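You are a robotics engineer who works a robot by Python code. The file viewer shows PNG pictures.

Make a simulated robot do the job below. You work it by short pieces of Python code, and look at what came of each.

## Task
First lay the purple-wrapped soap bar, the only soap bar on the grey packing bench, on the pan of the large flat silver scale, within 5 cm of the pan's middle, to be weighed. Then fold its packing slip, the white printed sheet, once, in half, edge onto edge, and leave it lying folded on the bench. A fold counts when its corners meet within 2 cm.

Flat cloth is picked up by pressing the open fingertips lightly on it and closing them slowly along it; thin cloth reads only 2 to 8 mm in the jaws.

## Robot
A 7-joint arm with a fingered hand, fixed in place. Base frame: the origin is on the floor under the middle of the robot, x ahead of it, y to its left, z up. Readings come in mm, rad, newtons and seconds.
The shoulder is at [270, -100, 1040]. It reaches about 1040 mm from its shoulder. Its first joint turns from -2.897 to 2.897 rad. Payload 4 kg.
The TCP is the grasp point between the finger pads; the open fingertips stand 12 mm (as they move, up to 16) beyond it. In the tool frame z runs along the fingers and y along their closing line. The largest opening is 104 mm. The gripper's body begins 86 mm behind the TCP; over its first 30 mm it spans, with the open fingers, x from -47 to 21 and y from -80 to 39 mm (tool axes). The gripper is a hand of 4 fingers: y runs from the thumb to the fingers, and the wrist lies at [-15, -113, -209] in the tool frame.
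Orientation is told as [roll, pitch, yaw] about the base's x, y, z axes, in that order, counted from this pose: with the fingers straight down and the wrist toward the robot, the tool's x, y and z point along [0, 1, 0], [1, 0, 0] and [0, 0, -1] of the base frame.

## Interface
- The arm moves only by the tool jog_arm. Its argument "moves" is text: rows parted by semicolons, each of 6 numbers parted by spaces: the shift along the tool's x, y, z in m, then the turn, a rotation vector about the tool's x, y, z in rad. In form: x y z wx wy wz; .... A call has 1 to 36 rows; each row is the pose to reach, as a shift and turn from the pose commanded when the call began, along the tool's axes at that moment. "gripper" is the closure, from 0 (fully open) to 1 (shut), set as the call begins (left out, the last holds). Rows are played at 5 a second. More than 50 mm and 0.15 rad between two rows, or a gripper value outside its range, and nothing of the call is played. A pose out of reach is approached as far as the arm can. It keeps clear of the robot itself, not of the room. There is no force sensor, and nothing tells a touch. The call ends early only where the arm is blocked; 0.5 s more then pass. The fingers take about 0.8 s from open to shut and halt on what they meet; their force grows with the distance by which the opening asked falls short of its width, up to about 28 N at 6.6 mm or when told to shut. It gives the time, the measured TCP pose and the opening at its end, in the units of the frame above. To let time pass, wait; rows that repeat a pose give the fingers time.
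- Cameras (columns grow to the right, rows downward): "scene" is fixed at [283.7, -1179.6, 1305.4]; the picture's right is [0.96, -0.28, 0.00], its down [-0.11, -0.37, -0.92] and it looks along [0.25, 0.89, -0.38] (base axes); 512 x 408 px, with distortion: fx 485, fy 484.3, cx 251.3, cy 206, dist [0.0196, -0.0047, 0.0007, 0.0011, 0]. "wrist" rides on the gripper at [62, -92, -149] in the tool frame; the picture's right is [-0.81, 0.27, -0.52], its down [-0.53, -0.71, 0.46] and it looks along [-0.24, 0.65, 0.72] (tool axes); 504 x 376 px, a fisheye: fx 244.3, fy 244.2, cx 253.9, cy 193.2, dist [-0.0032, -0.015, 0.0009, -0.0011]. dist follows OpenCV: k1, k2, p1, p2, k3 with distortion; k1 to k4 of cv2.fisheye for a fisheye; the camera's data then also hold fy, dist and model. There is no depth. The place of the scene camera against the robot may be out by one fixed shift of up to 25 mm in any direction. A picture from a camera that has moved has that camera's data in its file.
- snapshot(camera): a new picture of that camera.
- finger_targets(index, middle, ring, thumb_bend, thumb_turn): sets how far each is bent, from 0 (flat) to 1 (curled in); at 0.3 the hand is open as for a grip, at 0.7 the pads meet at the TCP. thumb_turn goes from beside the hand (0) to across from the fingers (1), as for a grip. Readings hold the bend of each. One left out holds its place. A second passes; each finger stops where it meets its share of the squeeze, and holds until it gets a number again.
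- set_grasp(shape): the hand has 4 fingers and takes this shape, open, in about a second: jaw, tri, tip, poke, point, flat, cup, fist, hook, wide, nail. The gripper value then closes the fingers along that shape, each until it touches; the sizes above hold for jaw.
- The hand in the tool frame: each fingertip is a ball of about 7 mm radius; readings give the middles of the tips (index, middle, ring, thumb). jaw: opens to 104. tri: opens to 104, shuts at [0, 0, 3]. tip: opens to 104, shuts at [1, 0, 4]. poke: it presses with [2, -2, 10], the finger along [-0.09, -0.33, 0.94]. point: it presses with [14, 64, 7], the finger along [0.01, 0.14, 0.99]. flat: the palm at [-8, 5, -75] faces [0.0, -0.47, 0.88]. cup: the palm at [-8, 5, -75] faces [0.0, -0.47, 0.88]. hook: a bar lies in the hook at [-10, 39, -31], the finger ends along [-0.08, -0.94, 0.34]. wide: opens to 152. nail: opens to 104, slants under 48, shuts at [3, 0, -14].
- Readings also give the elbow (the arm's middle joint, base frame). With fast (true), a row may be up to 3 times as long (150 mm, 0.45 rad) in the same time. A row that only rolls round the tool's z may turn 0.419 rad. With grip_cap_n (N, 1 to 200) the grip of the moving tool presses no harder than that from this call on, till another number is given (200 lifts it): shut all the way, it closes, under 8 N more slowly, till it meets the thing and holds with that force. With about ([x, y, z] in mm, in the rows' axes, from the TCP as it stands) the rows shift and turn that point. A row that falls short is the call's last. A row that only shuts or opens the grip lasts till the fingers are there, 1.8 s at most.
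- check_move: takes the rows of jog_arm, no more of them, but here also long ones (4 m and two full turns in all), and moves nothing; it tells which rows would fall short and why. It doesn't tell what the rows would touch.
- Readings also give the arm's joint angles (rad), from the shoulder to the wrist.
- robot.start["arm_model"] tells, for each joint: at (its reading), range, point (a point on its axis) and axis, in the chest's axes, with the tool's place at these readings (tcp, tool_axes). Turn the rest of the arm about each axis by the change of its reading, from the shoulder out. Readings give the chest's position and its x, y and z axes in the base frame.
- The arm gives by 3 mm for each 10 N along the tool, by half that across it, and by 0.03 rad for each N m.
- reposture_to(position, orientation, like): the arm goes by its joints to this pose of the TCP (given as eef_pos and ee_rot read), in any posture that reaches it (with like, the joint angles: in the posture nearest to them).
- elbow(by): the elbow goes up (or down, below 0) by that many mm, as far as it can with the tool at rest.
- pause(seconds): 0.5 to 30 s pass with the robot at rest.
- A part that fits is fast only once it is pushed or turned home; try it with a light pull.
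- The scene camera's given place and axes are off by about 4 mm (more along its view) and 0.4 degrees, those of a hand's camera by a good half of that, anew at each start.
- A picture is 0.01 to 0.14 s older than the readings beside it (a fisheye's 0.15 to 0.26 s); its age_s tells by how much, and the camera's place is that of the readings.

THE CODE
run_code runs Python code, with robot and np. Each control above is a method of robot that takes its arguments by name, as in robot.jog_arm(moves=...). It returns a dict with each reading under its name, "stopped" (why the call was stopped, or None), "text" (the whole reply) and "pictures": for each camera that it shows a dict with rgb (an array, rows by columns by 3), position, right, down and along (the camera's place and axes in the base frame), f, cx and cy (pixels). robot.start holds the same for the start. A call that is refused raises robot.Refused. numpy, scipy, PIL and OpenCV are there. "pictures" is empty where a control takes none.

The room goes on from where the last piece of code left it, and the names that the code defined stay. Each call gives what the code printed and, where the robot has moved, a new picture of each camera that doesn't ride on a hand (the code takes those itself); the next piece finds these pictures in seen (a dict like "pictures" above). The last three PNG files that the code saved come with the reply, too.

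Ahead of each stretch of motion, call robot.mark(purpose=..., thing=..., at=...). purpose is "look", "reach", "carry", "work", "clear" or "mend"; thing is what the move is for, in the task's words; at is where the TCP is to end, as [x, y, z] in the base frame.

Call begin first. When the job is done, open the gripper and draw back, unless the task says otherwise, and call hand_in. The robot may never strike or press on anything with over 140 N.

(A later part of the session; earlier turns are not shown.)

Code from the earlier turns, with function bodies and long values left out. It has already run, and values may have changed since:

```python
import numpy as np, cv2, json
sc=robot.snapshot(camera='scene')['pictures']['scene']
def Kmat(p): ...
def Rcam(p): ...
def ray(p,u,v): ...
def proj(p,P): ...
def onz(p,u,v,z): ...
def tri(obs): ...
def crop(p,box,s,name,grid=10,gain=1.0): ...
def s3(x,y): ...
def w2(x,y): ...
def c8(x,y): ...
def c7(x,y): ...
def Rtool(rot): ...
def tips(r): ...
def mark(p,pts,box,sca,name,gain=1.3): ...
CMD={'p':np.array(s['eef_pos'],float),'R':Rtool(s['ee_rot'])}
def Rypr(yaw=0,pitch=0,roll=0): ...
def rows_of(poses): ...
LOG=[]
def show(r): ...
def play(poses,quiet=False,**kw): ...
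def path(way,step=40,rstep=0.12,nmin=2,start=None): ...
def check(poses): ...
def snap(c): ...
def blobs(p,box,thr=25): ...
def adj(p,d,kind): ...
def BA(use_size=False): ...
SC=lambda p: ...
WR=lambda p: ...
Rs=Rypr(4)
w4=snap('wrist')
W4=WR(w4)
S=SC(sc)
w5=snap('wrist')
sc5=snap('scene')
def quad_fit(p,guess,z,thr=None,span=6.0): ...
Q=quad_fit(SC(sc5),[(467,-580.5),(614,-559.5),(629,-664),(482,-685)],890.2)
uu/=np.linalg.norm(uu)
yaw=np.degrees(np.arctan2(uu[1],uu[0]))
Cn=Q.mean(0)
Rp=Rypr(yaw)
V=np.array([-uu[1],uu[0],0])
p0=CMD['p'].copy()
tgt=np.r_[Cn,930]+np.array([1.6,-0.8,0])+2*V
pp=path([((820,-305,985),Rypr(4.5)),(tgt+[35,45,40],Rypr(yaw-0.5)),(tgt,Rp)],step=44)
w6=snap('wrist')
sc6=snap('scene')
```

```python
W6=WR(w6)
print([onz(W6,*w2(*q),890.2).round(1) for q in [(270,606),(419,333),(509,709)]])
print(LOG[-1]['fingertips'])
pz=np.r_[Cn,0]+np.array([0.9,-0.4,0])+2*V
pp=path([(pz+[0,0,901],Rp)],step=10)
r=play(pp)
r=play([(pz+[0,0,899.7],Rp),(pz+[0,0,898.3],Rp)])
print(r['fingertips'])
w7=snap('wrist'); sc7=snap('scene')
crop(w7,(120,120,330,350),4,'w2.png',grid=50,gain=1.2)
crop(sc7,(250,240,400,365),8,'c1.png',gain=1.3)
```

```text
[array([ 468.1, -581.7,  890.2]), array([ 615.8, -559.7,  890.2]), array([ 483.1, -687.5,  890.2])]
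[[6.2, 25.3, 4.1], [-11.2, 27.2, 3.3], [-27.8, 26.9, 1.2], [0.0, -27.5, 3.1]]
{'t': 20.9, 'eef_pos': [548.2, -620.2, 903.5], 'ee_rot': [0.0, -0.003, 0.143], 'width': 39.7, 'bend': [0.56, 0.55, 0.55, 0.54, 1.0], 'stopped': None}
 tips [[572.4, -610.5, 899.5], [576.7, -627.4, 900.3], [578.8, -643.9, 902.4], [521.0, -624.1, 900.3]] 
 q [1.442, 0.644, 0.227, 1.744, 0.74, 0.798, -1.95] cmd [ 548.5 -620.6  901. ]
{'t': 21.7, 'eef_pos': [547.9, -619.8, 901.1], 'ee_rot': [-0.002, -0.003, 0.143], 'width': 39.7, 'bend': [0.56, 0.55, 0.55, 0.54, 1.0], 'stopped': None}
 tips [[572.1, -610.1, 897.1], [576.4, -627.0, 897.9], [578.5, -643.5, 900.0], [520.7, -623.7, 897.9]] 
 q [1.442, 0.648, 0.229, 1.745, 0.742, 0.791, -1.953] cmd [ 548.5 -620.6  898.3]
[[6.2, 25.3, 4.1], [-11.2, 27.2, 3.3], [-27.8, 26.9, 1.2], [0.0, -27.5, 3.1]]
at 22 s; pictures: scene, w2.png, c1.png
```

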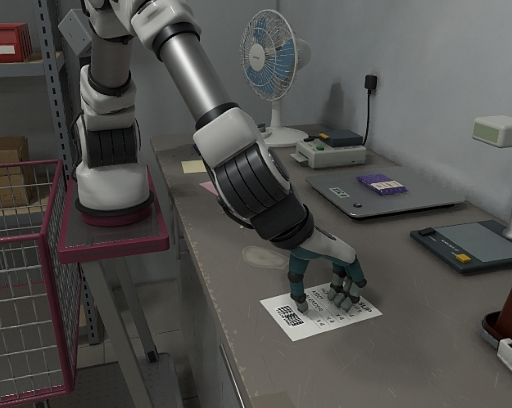

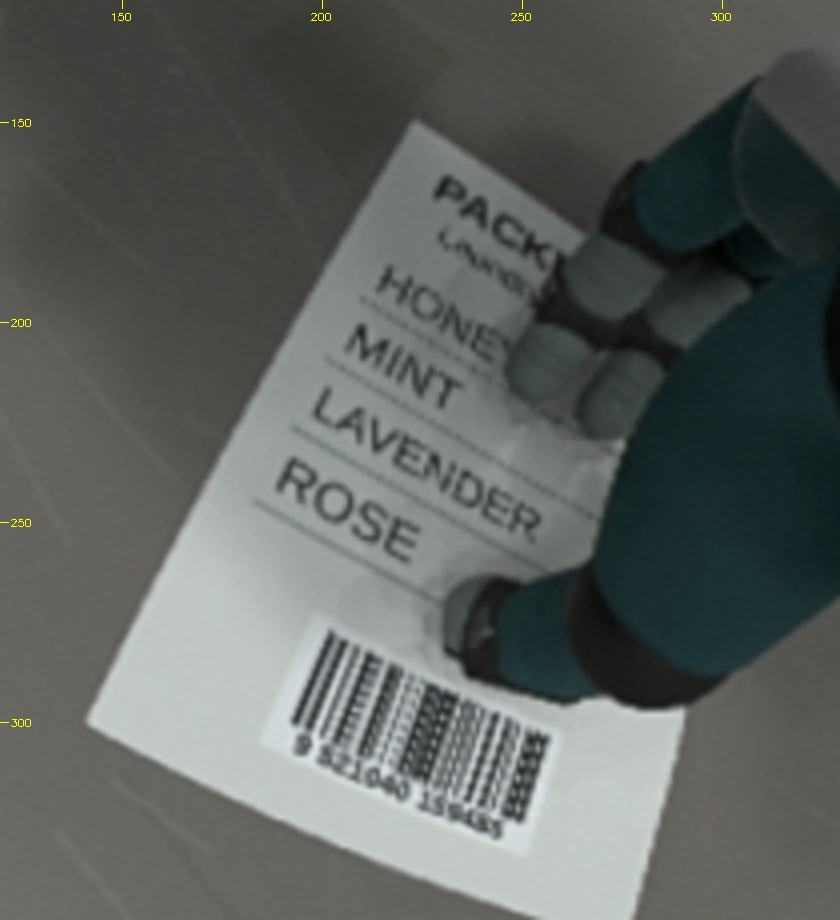

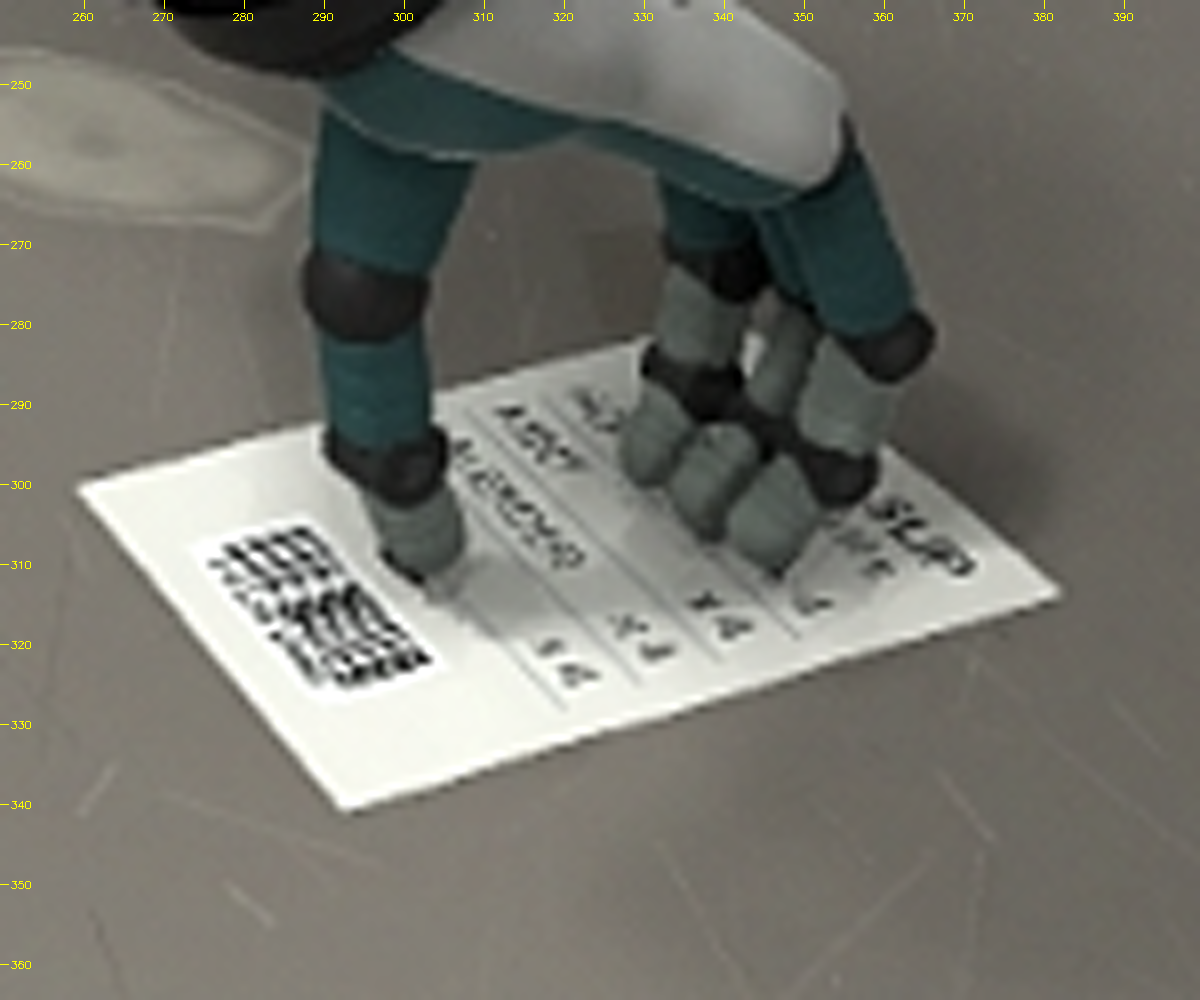

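```python
r=play([(pz+[0,0,897.3],Rp),(pz+[0,0,896.3],Rp)])
print(r['fingertips'])
```

```text
{'t': 22.5, 'eef_pos': [547.4, -619.7, 900.9], 'ee_rot': [-0.002, -0.003, 0.143], 'width': 40.0, 'bend': [0.55, 0.55, 0.55, 0.54, 1.0], 'stopped': None}
 tips [[571.6, -610.0, 896.9], [575.9, -626.9, 897.7], [578.0, -643.4, 899.8], [520.2, -623.6, 897.7]] 
 q [1.443, 0.649, 0.229, 1.745, 0.742, 0.791, -1.955] cmd [ 548.5 -620.6  896.3]
[[6.2, 25.3, 4.1], [-11.2, 27.2, 3.3], [-27.8, 26.9, 1.2], [0.0, -27.5, 3.1]]
at 22 s; pictures: scene
```

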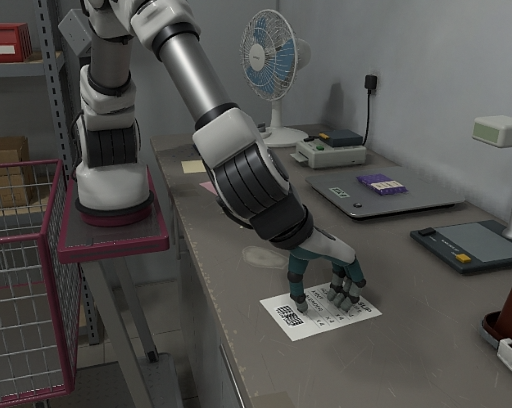

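```python
def views(tag=''):
    wv=snap('wrist'); sv=snap('scene')
    crop(wv,(110,110,340,376),4,'w2.png',grid=50,gain=1.2)
    crop(sv,(250,230,410,365),8,'c1.png',gain=1.2)
    return wv,sv
robot.mark(purpose='work',thing='packing slip',at=[548,-620,901])
r=play([(CMD['p'],Rp)]*2,gripper=0.78,grip_cap_n=7)
print(r['fingertips'])
w8,sc8=views()
```

```text
{'t': 23.4, 'eef_pos': [547.6, -620.1, 901.1], 'ee_rot': [0.0, -0.004, 0.143], 'width': 28.3, 'bend': [0.6, 0.6, 0.62, 0.59, 1.0], 'stopped': None}
 tips [[566.2, -611.5, 897.2], [568.8, -628.5, 898.0], [569.0, -646.0, 900.4], [526.6, -623.3, 898.3]] 
 q [1.445, 0.649, 0.23, 1.744, 0.744, 0.792, -1.957] cmd [ 548.5 -620.6  896.3]
[[5.9, 19.6, 4.0], [-11.3, 19.8, 3.2], [-28.7, 17.5, 0.8], [-0.2, -21.3, 2.7]]
at 24 s; pictures: scene, w2.png, c1.png
```

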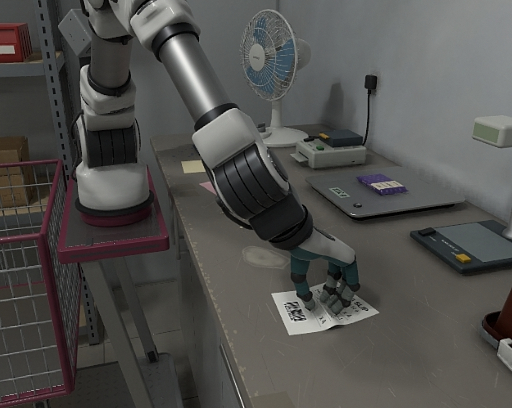

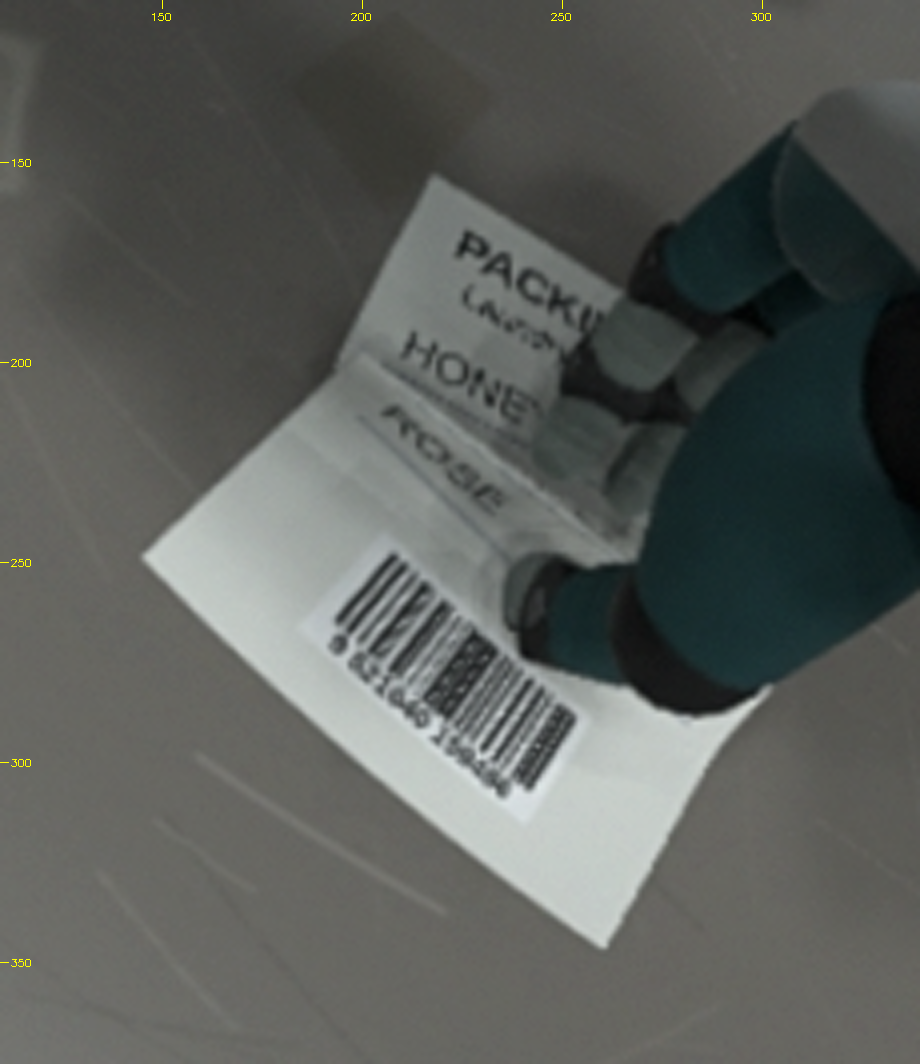

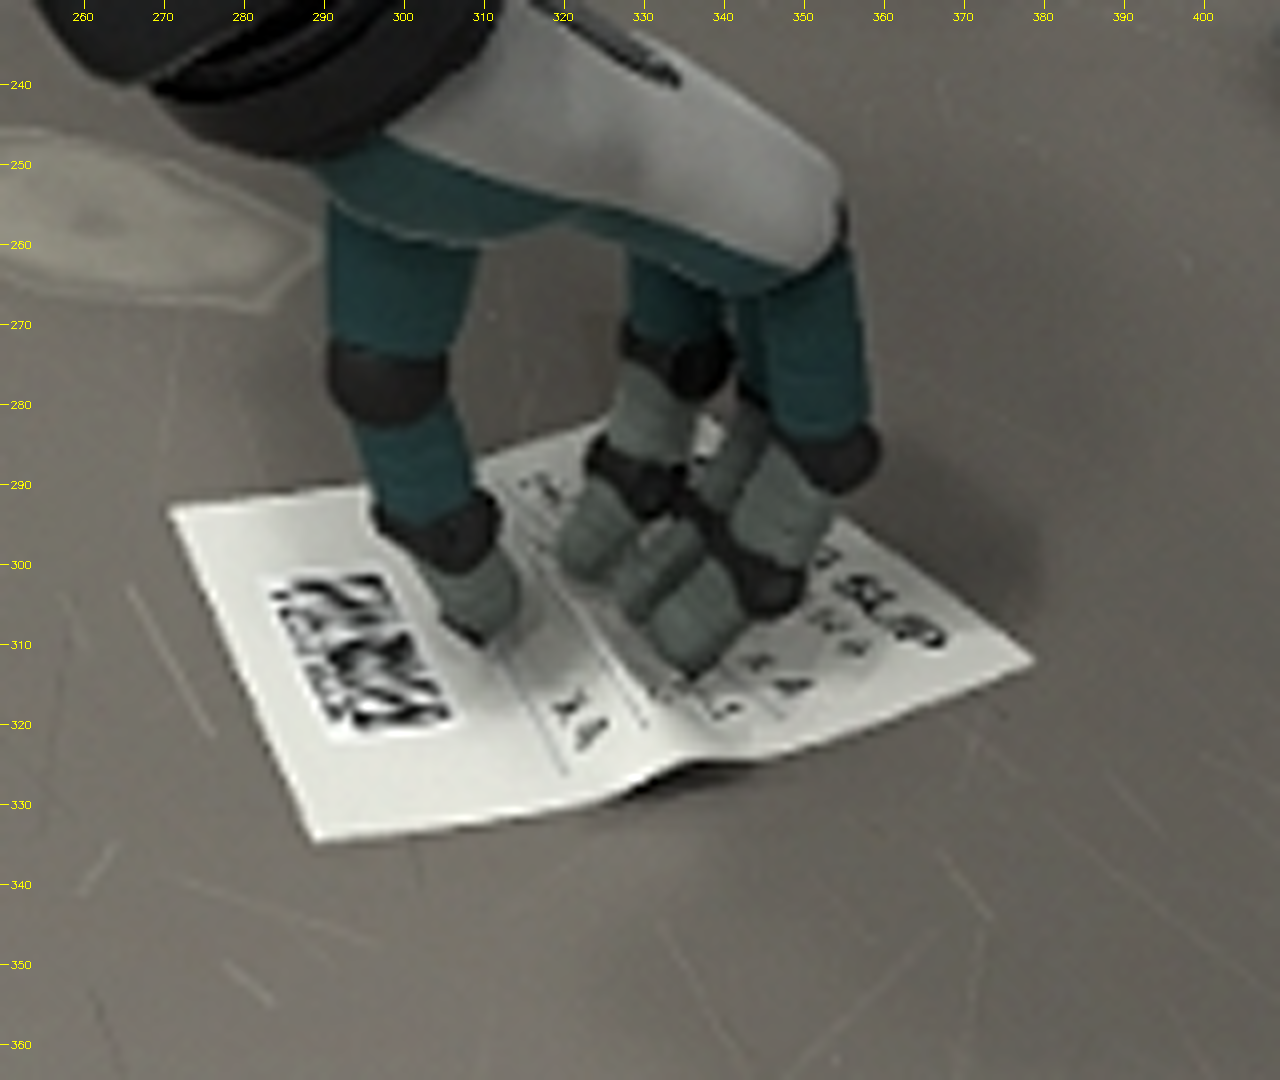

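```python
def wv4(x,y): return (110+(x+.5)/4-.5,110+(y+.5)/4-.5)
def sv8(x,y): return (250+(x+.5)/8-.5,230+(y+.5)/8-.5)
W=WR(w8);S=SC(sc8)
print('A',tri([(W,*wv4(141,556)),(S,*sv8(167,508))]))
print('D',tri([(W,*wv4(606,950)),(S,*sv8(315,843))]))
print('B',onz(W,*wv4(434,173),891),'C',onz(S,*sv8(1037,660),891))
print('ridge -y',onz(S,*sv8(690,760),896))
crop(w8,(170,170,300,290),8,'w2.png',grid=10,gain=1.5)
```

```text
A (array([ 493.5, -563. ,  887.8]), array([2.1, 2.1]))
D (array([ 482.6, -669.7,  888.5]), array([0.3, 0.3]))
B [ 602.86373994 -557.841803    891.        ] C [ 625.4674178  -659.38984529  891.        ]
ridge -y [ 549.2463363  -675.33562466  896.        ]
at 24 s; pictures: w2.png
```

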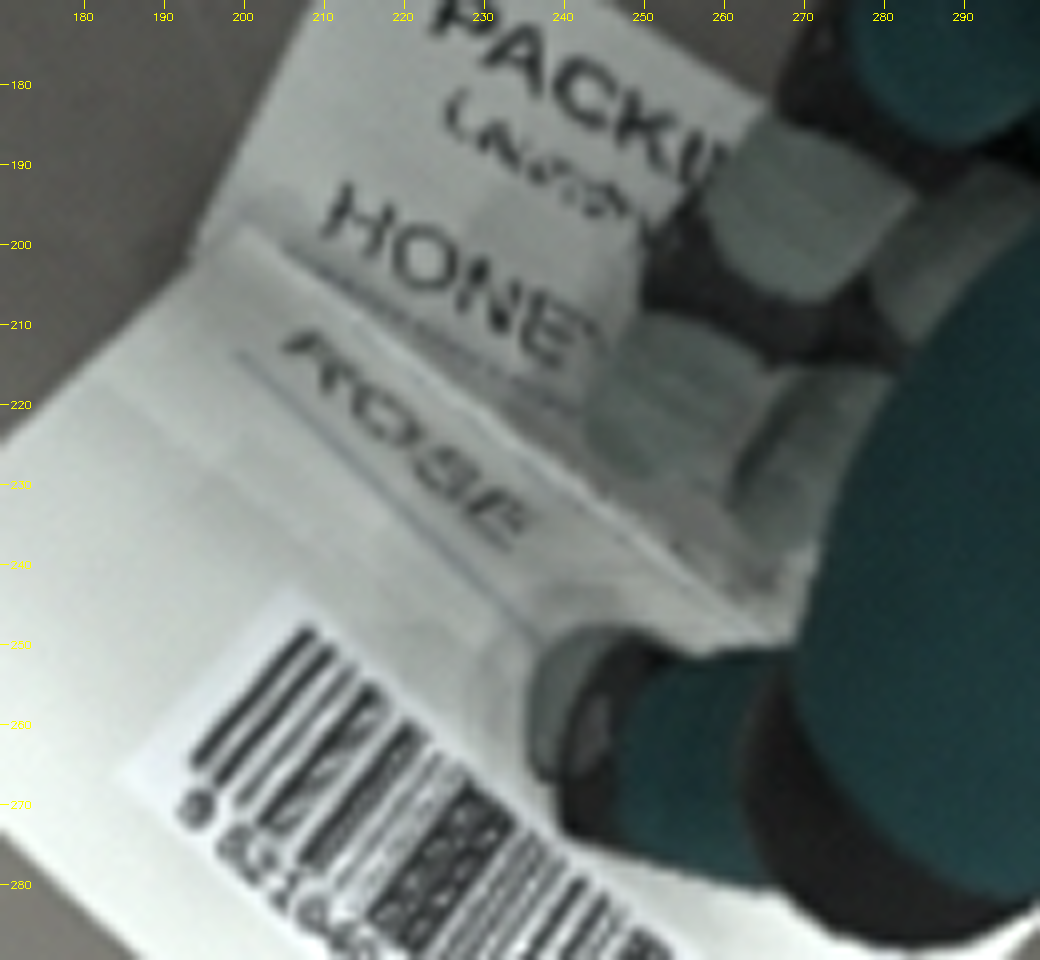

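```python
r=play([(CMD['p'],Rp)]*3,gripper=0.9,grip_cap_n=7)
print(r['fingertips'])
w9,sc9=views()
```

```text
{'t': 25.3, 'eef_pos': [547.2, -619.0, 898.7], 'ee_rot': [-0.002, -0.003, 0.143], 'width': 11.4, 'bend': [0.7, 0.68, 0.69, 0.66, 1.0], 'stopped': None}
 tips [[553.6, -611.7, 896.3], [559.3, -629.1, 896.2], [558.9, -645.9, 898.2], [541.3, -618.6, 897.1]] 
 q [1.445, 0.649, 0.229, 1.749, 0.744, 0.789, -1.958] cmd [ 548.5 -620.6  896.3]
[[6.3, 7.4, 2.4], [-11.7, 10.5, 2.6], [-28.3, 7.7, 0.6], [1.2, -5.8, 1.6]]
at 25 s; pictures: scene, w2.png, c1.png
```

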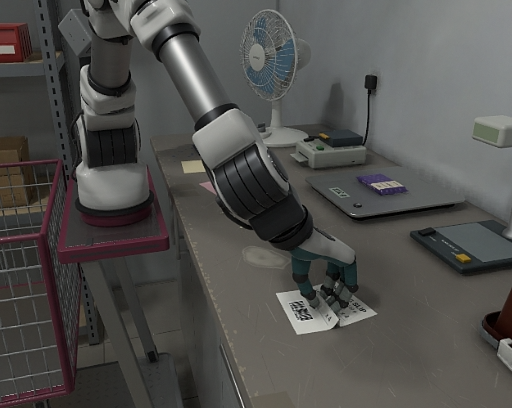

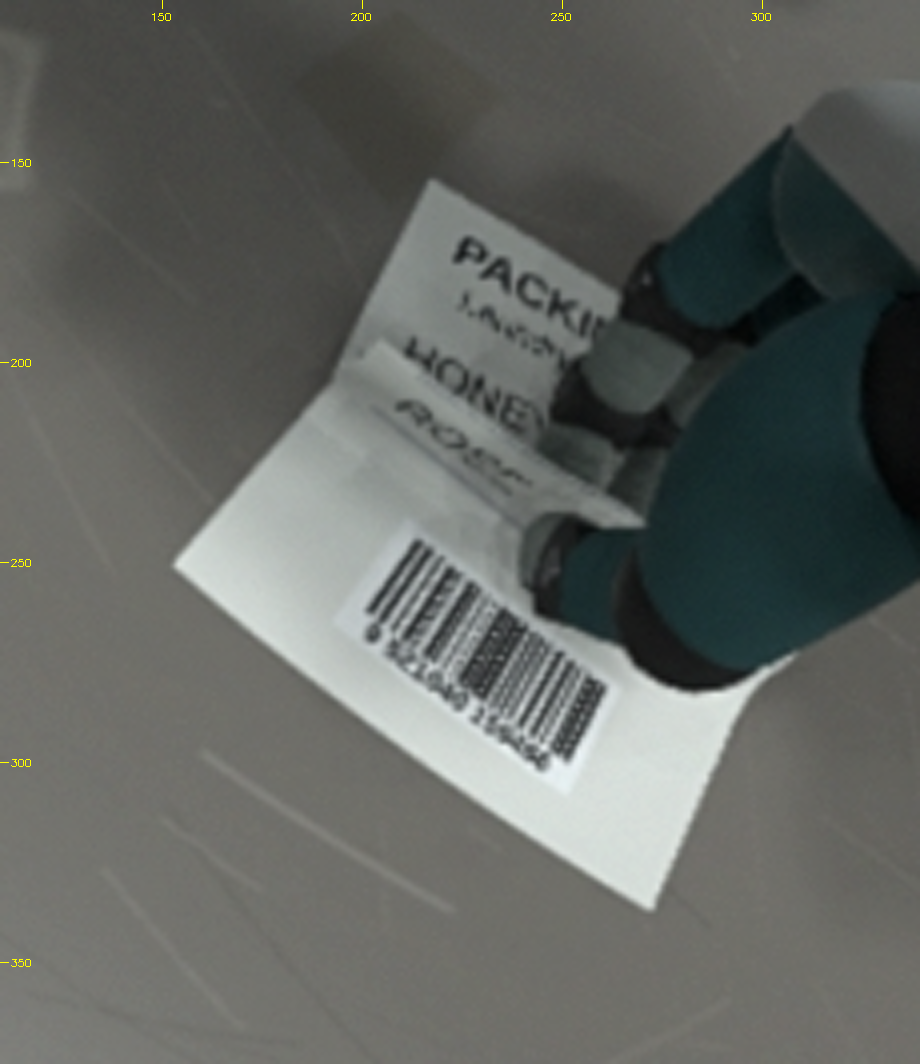

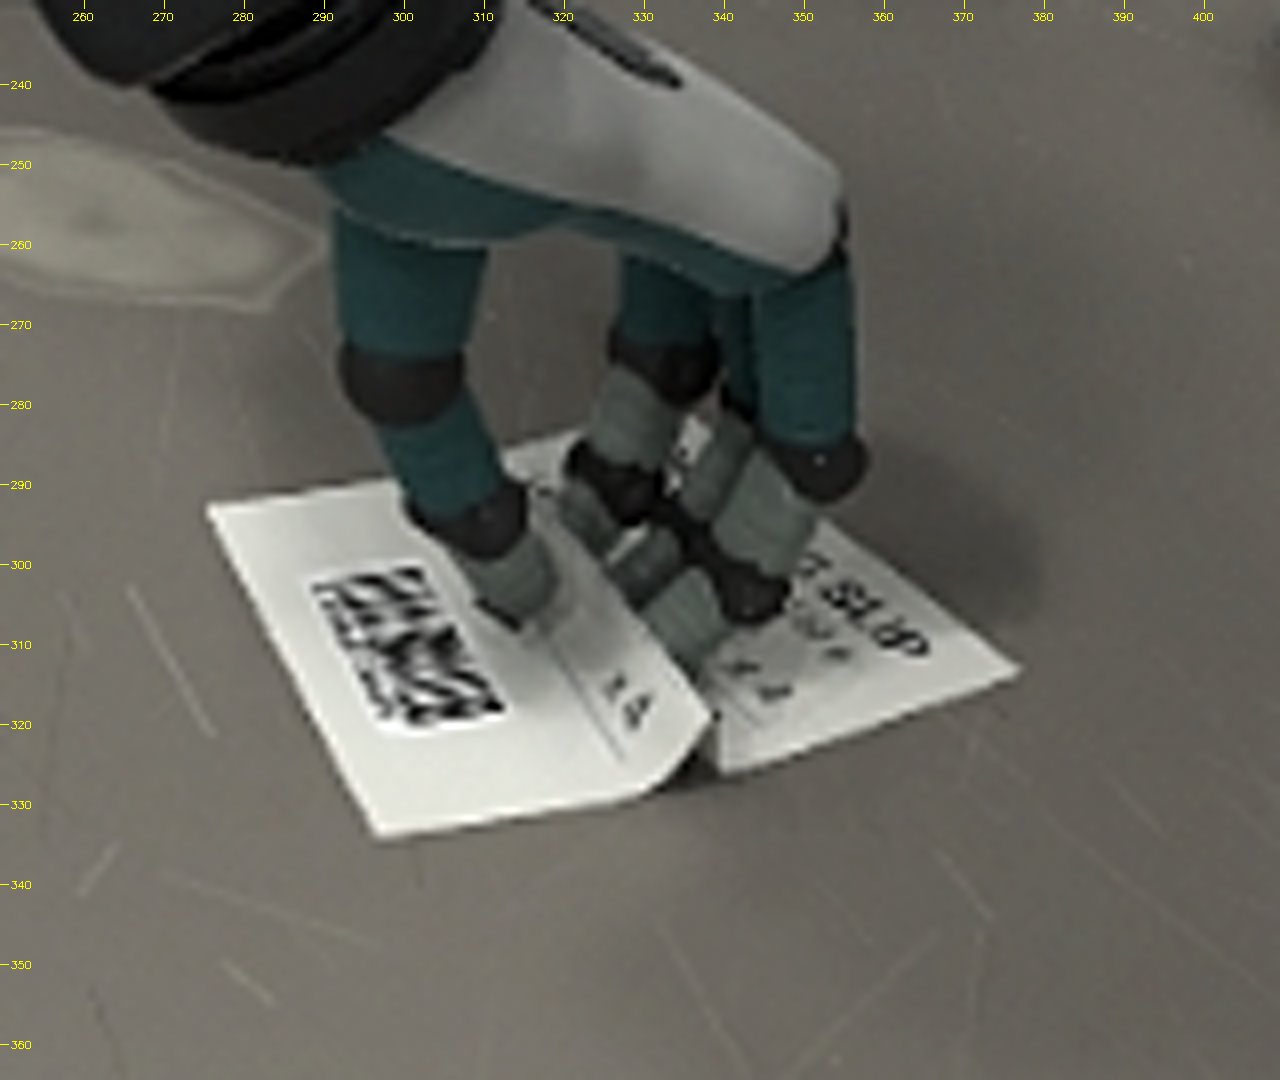

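```python
W=WR(w9);S=SC(sc9)
A_=onz(W,*wv4(172,566),890.5);A2=onz(S,*sv8(205,508),890.5);D_=onz(W,*wv4(654,912),890.5);D2=onz(S,*sv8(376,838),890.5);B_=onz(W,*wv4(431,178),890.5);C_=onz(S,*sv8(1023,669),890.5)
print(A_,A2,D_,D2,B_,C_)
v1=onz(S,*sv8(640,796),891);v2=onz(S,*sv8(722,776),890.5)
print('valleys',v1,v2,np.linalg.norm(v1-D2),np.linalg.norm(v2-C_))
for z in (895,898,901,904,907): 
    a=onz(S,*sv8(714,714),z); print(z,a.round(1),np.linalg.norm(a-v1).round(1),np.linalg.norm(a-v2).round(1))
crop(w9,(170,170,300,290),8,'w2.png',grid=10,gain=1.5)
crop(sc9,(300,280,360,340),16,'c1.png',grid=10,gain=1.1)
print(LOG[-1]['text'])
```

```text
[ 496.6365229  -568.15155401  890.5       ] [ 496.94794822 -569.59728956  890.5       ] [ 492.61235065 -674.38528857  890.5       ] [ 492.44414104 -673.68442564  890.5       ] [ 601.04944437 -557.95348296  890.5       ] [ 622.04536807 -660.54230033  890.5       ]
valleys [ 539.86341082 -676.10938174  891.        ] [ 556.1482858  -674.28882172  890.5       ] 47.483866291057936 67.3156170687171
895 [ 559.6 -663.2  895. ] 23.9 12.5
898 [ 557.6 -666.9  898. ] 21.2 10.6
901 [ 555.6 -670.7  901. ] 19.4 11.1
904 [ 553.6 -674.4  904. ] 19.0 13.7
907 [ 551.6 -678.2  907. ] 20.0 17.5
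t: 25.3
eef_pos: [547.2, -619.0, 898.7]
ee_rot: [-0.002, -0.003, 0.143]
width: 11.4
shape: jaw
bend: [0.7, 0.68, 0.69, 0.66, 1.0]
fingertips: [[6.3, 7.4, 2.4], [-11.7, 10.5, 2.6], [-28.3, 7.7, 0.6], [1.2, -5.8, 1.6]]
joint angles: [1.445, 0.649, 0.229, 1.749, 0.744, 0.789, -1.958]
elbow: [315.6, -381.8, 1352.1]
joints allow a turn about the tool's z of: [6.283, -2.443]
chest position: [271.8, -2.4, 1040.2]
chest axes: [[1.0, 0.0, -0.0014], [0.0, 1.0, 0.0022], [0.0014, -0.0022, 1.0]]
at 25 s; pictures: w2.png, c1.png
```

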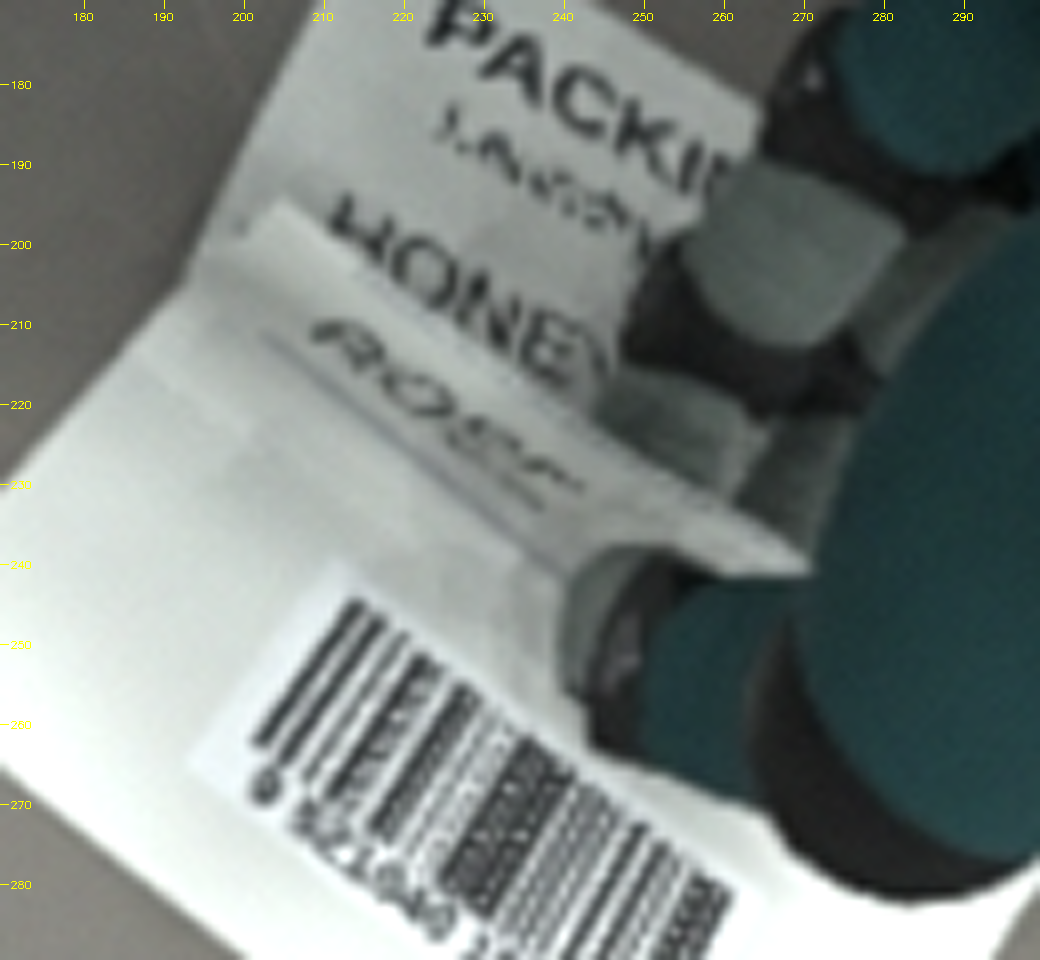

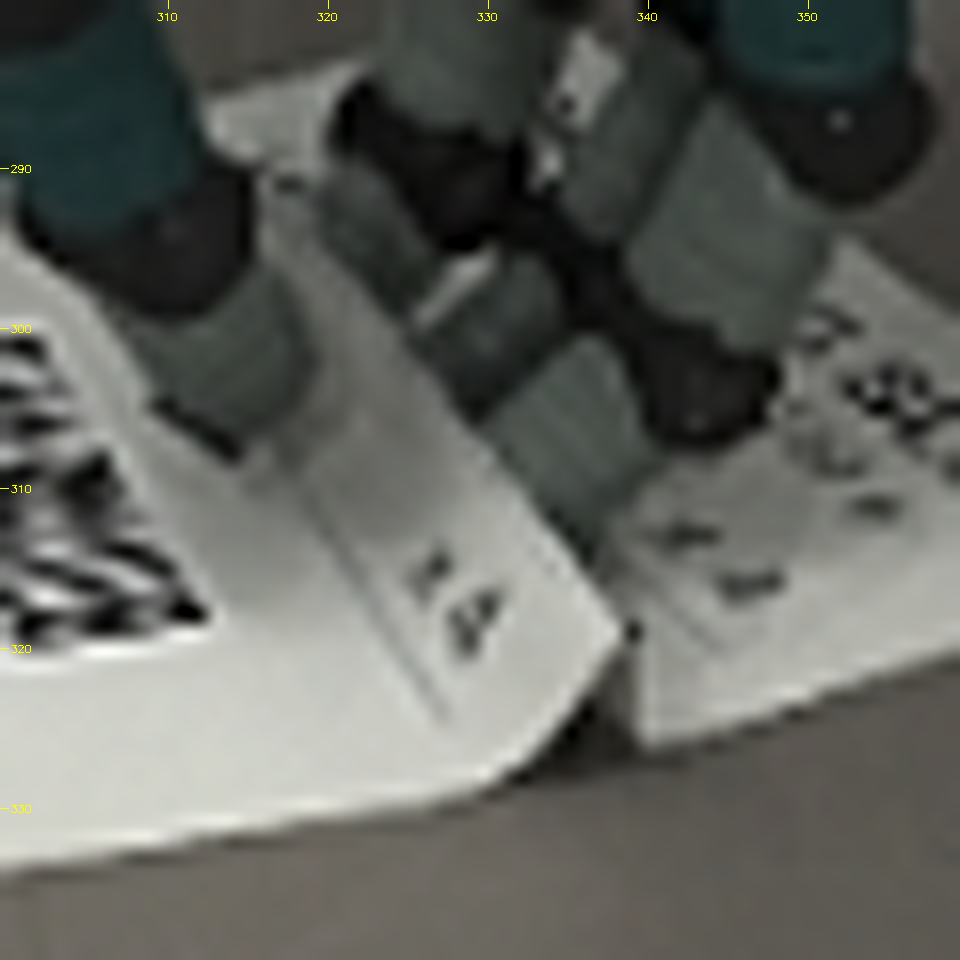

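```python
r=robot.snapshot(camera='scene'); print(r['text'])
sc9b=r['pictures']['scene']
if 'eef_pos' in r: mark(SC(sc9b),tips(r),(290,270,360,340),14,'c1.png',1.2)
r2=robot.snapshot(camera='wrist'); print(r2['text'])
crop(r2['pictures']['wrist'],(170,170,300,290),8,'w2.png',grid=10,gain=1.5)
```

```text
taken
taken
at 25 s; pictures: w2.png
```

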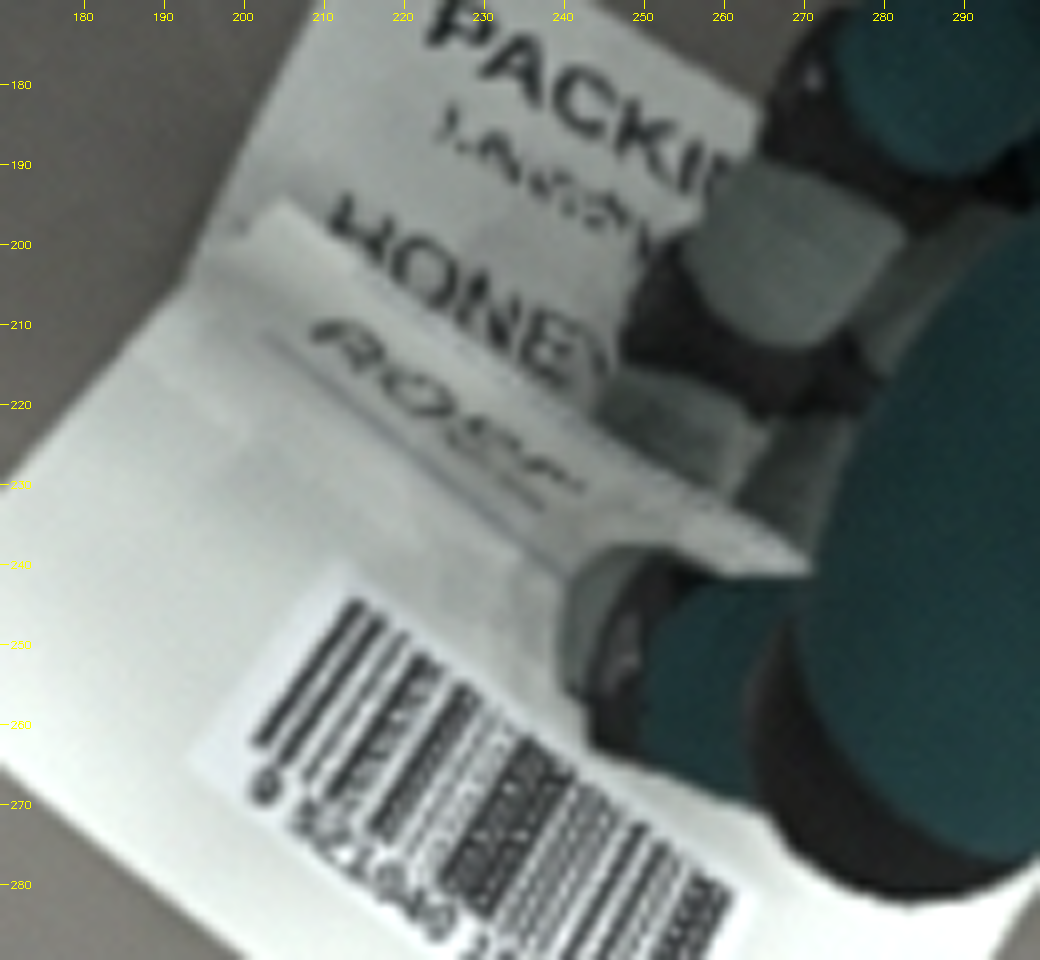

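```python
r=play([(pz+[0,0,896.3],Rp),(pz+[0,0,896.8],Rp),(pz+[0,0,897.5],Rp)],gripper=1.0,grip_cap_n=7)
print(r['fingertips'])
w10,sc10=views()
mark(SC(sc10),tips(r),(290,270,360,340),14,'c2.png',1.2)
```

```text
{'t': 26.3, 'eef_pos': [547.8, -618.9, 899.4], 'ee_rot': [-0.002, -0.003, 0.143], 'width': 5.1, 'bend': [0.7, 0.7, 0.71, 0.68, 1.0], 'stopped': None}
 tips [[554.3, -612.0, 896.9], [557.6, -628.8, 896.0], [556.1, -646.2, 899.2], [541.1, -619.4, 897.6]] 
 q [1.445, 0.649, 0.229, 1.747, 0.744, 0.789, -1.957] cmd [ 548.5 -620.6  897.5]
[[5.9, 7.4, 2.5], [-11.2, 8.3, 3.4], [-28.2, 4.3, 0.3], [0.5, -6.7, 1.8]]
at 26 s; pictures: scene, w2.png, c1.png, c2.png
```

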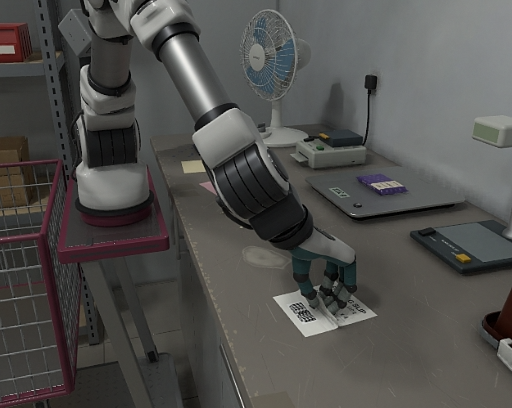

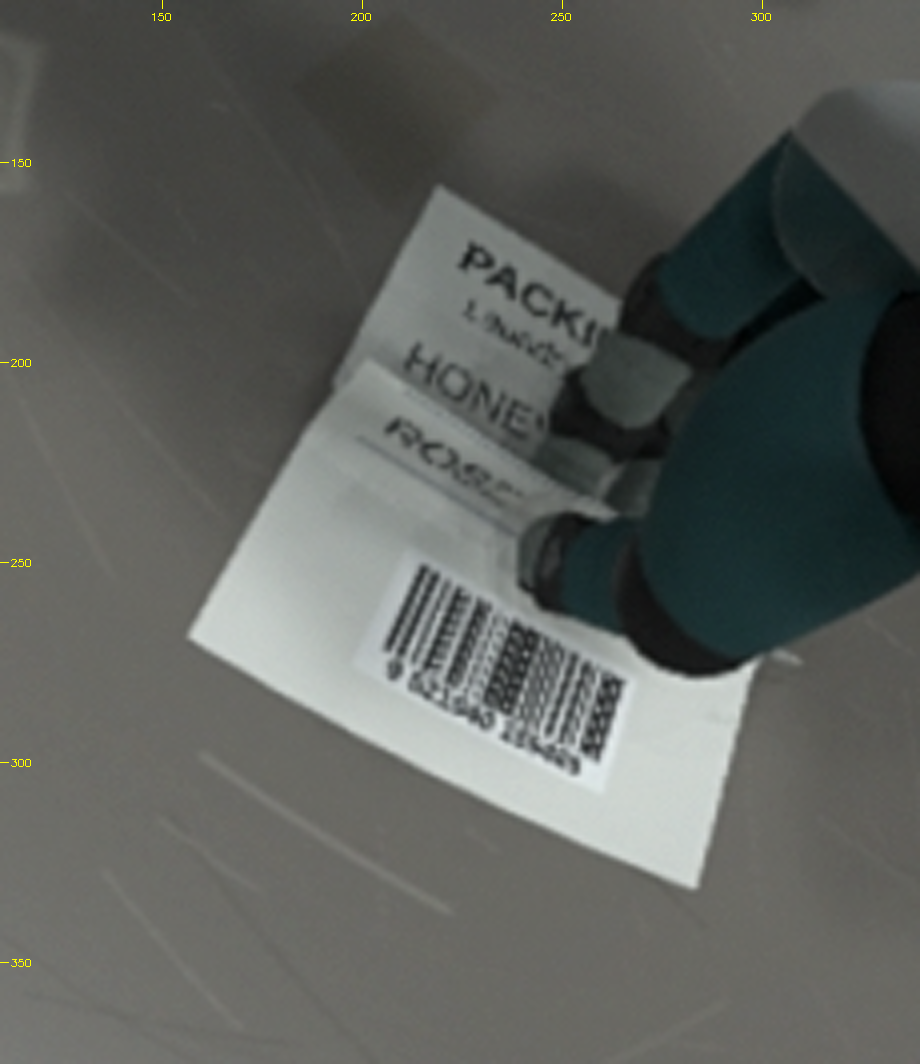

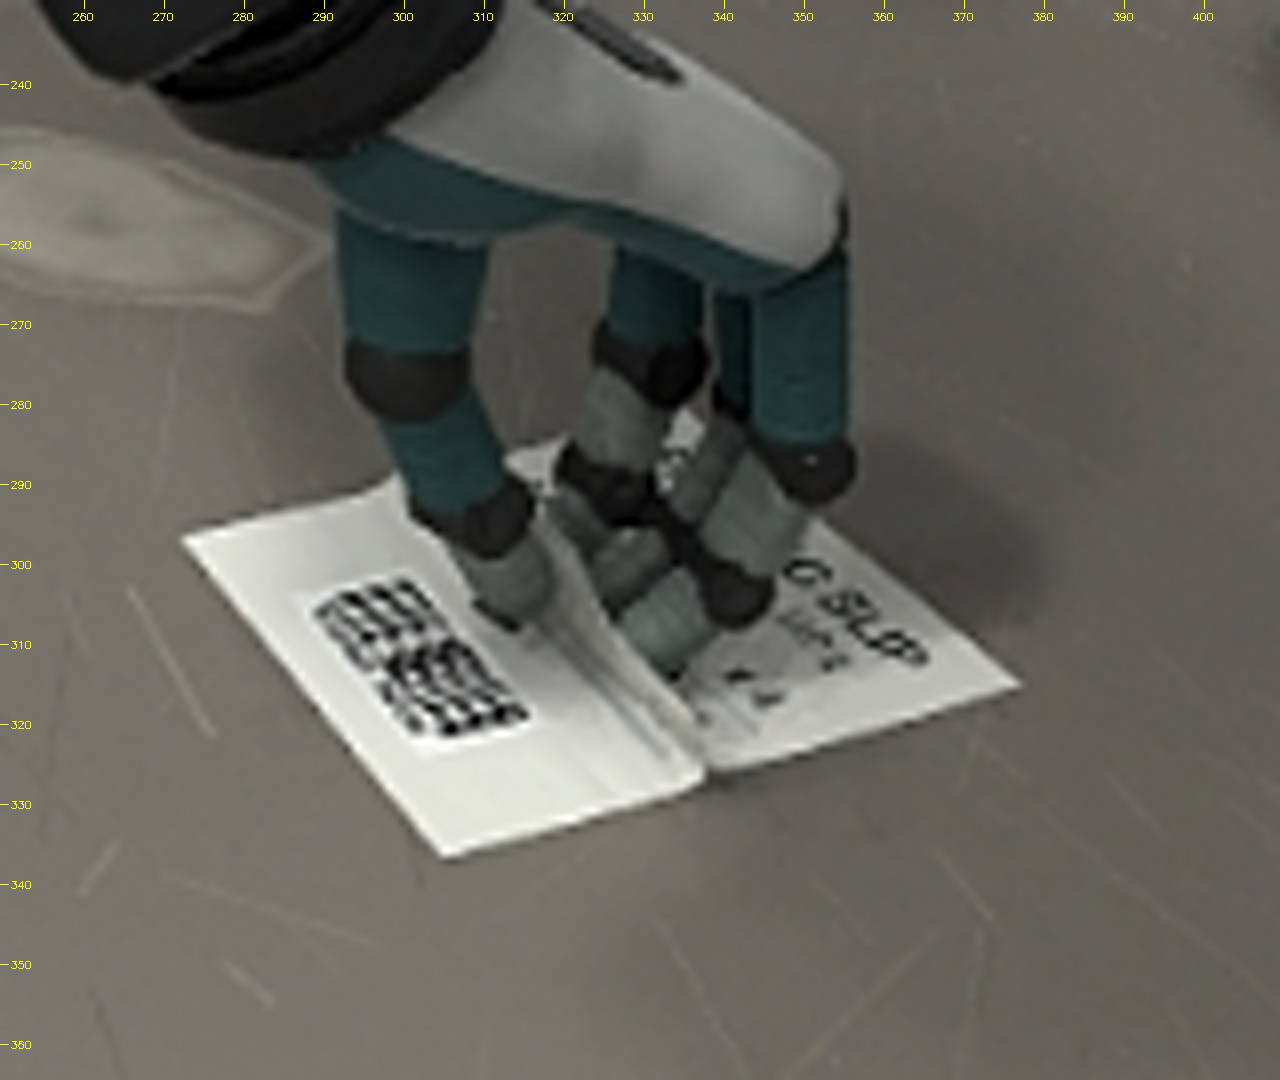

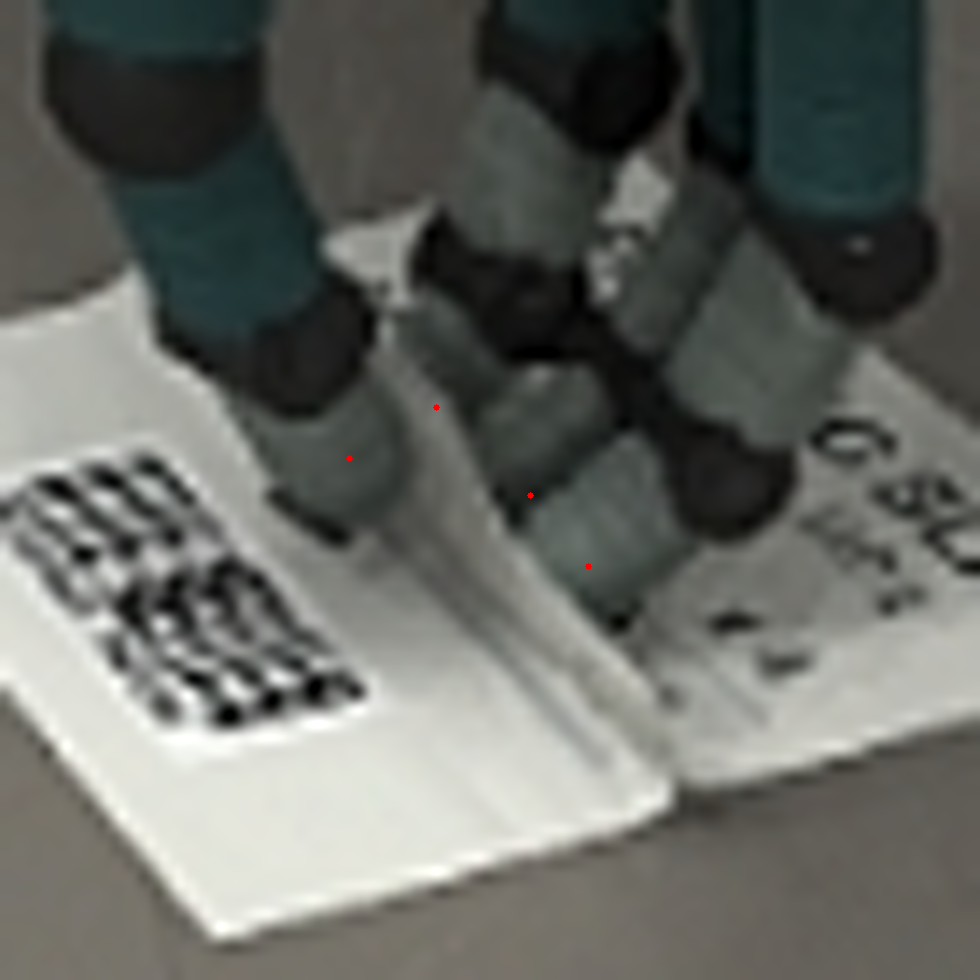

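```python
robot.mark(purpose='work',thing='packing slip',at=[548,-620,965])
r=play(path([(pz+[0,0,962],Rp)],step=10))
print(r['fingertips'])
w11=snap('wrist'); sc11=snap('scene')
crop(w11,(110,110,340,376),4,'w2.png',grid=50,gain=1.2)
crop(sc11,(260,210,400,345),8,'c1.png',gain=1.2)
```

```text
{'t': 28.4, 'eef_pos': [549.1, -619.0, 964.1], 'ee_rot': [-0.002, -0.003, 0.143], 'width': 4.3, 'bend': [0.7, 0.7, 0.71, 0.68, 1.0], 'stopped': None}
 tips [[555.6, -612.1, 961.6], [556.0, -629.0, 961.4], [556.5, -646.9, 963.4], [542.4, -619.5, 962.3]] 
 q [1.428, 0.553, 0.209, 1.709, 0.702, 0.894, -1.852] cmd [ 548.5 -620.6  962. ]
[[5.9, 7.4, 2.5], [-10.9, 5.4, 2.7], [-28.7, 3.3, 0.8], [0.5, -6.7, 1.8]]
at 28 s; pictures: scene, w2.png, c1.png
```

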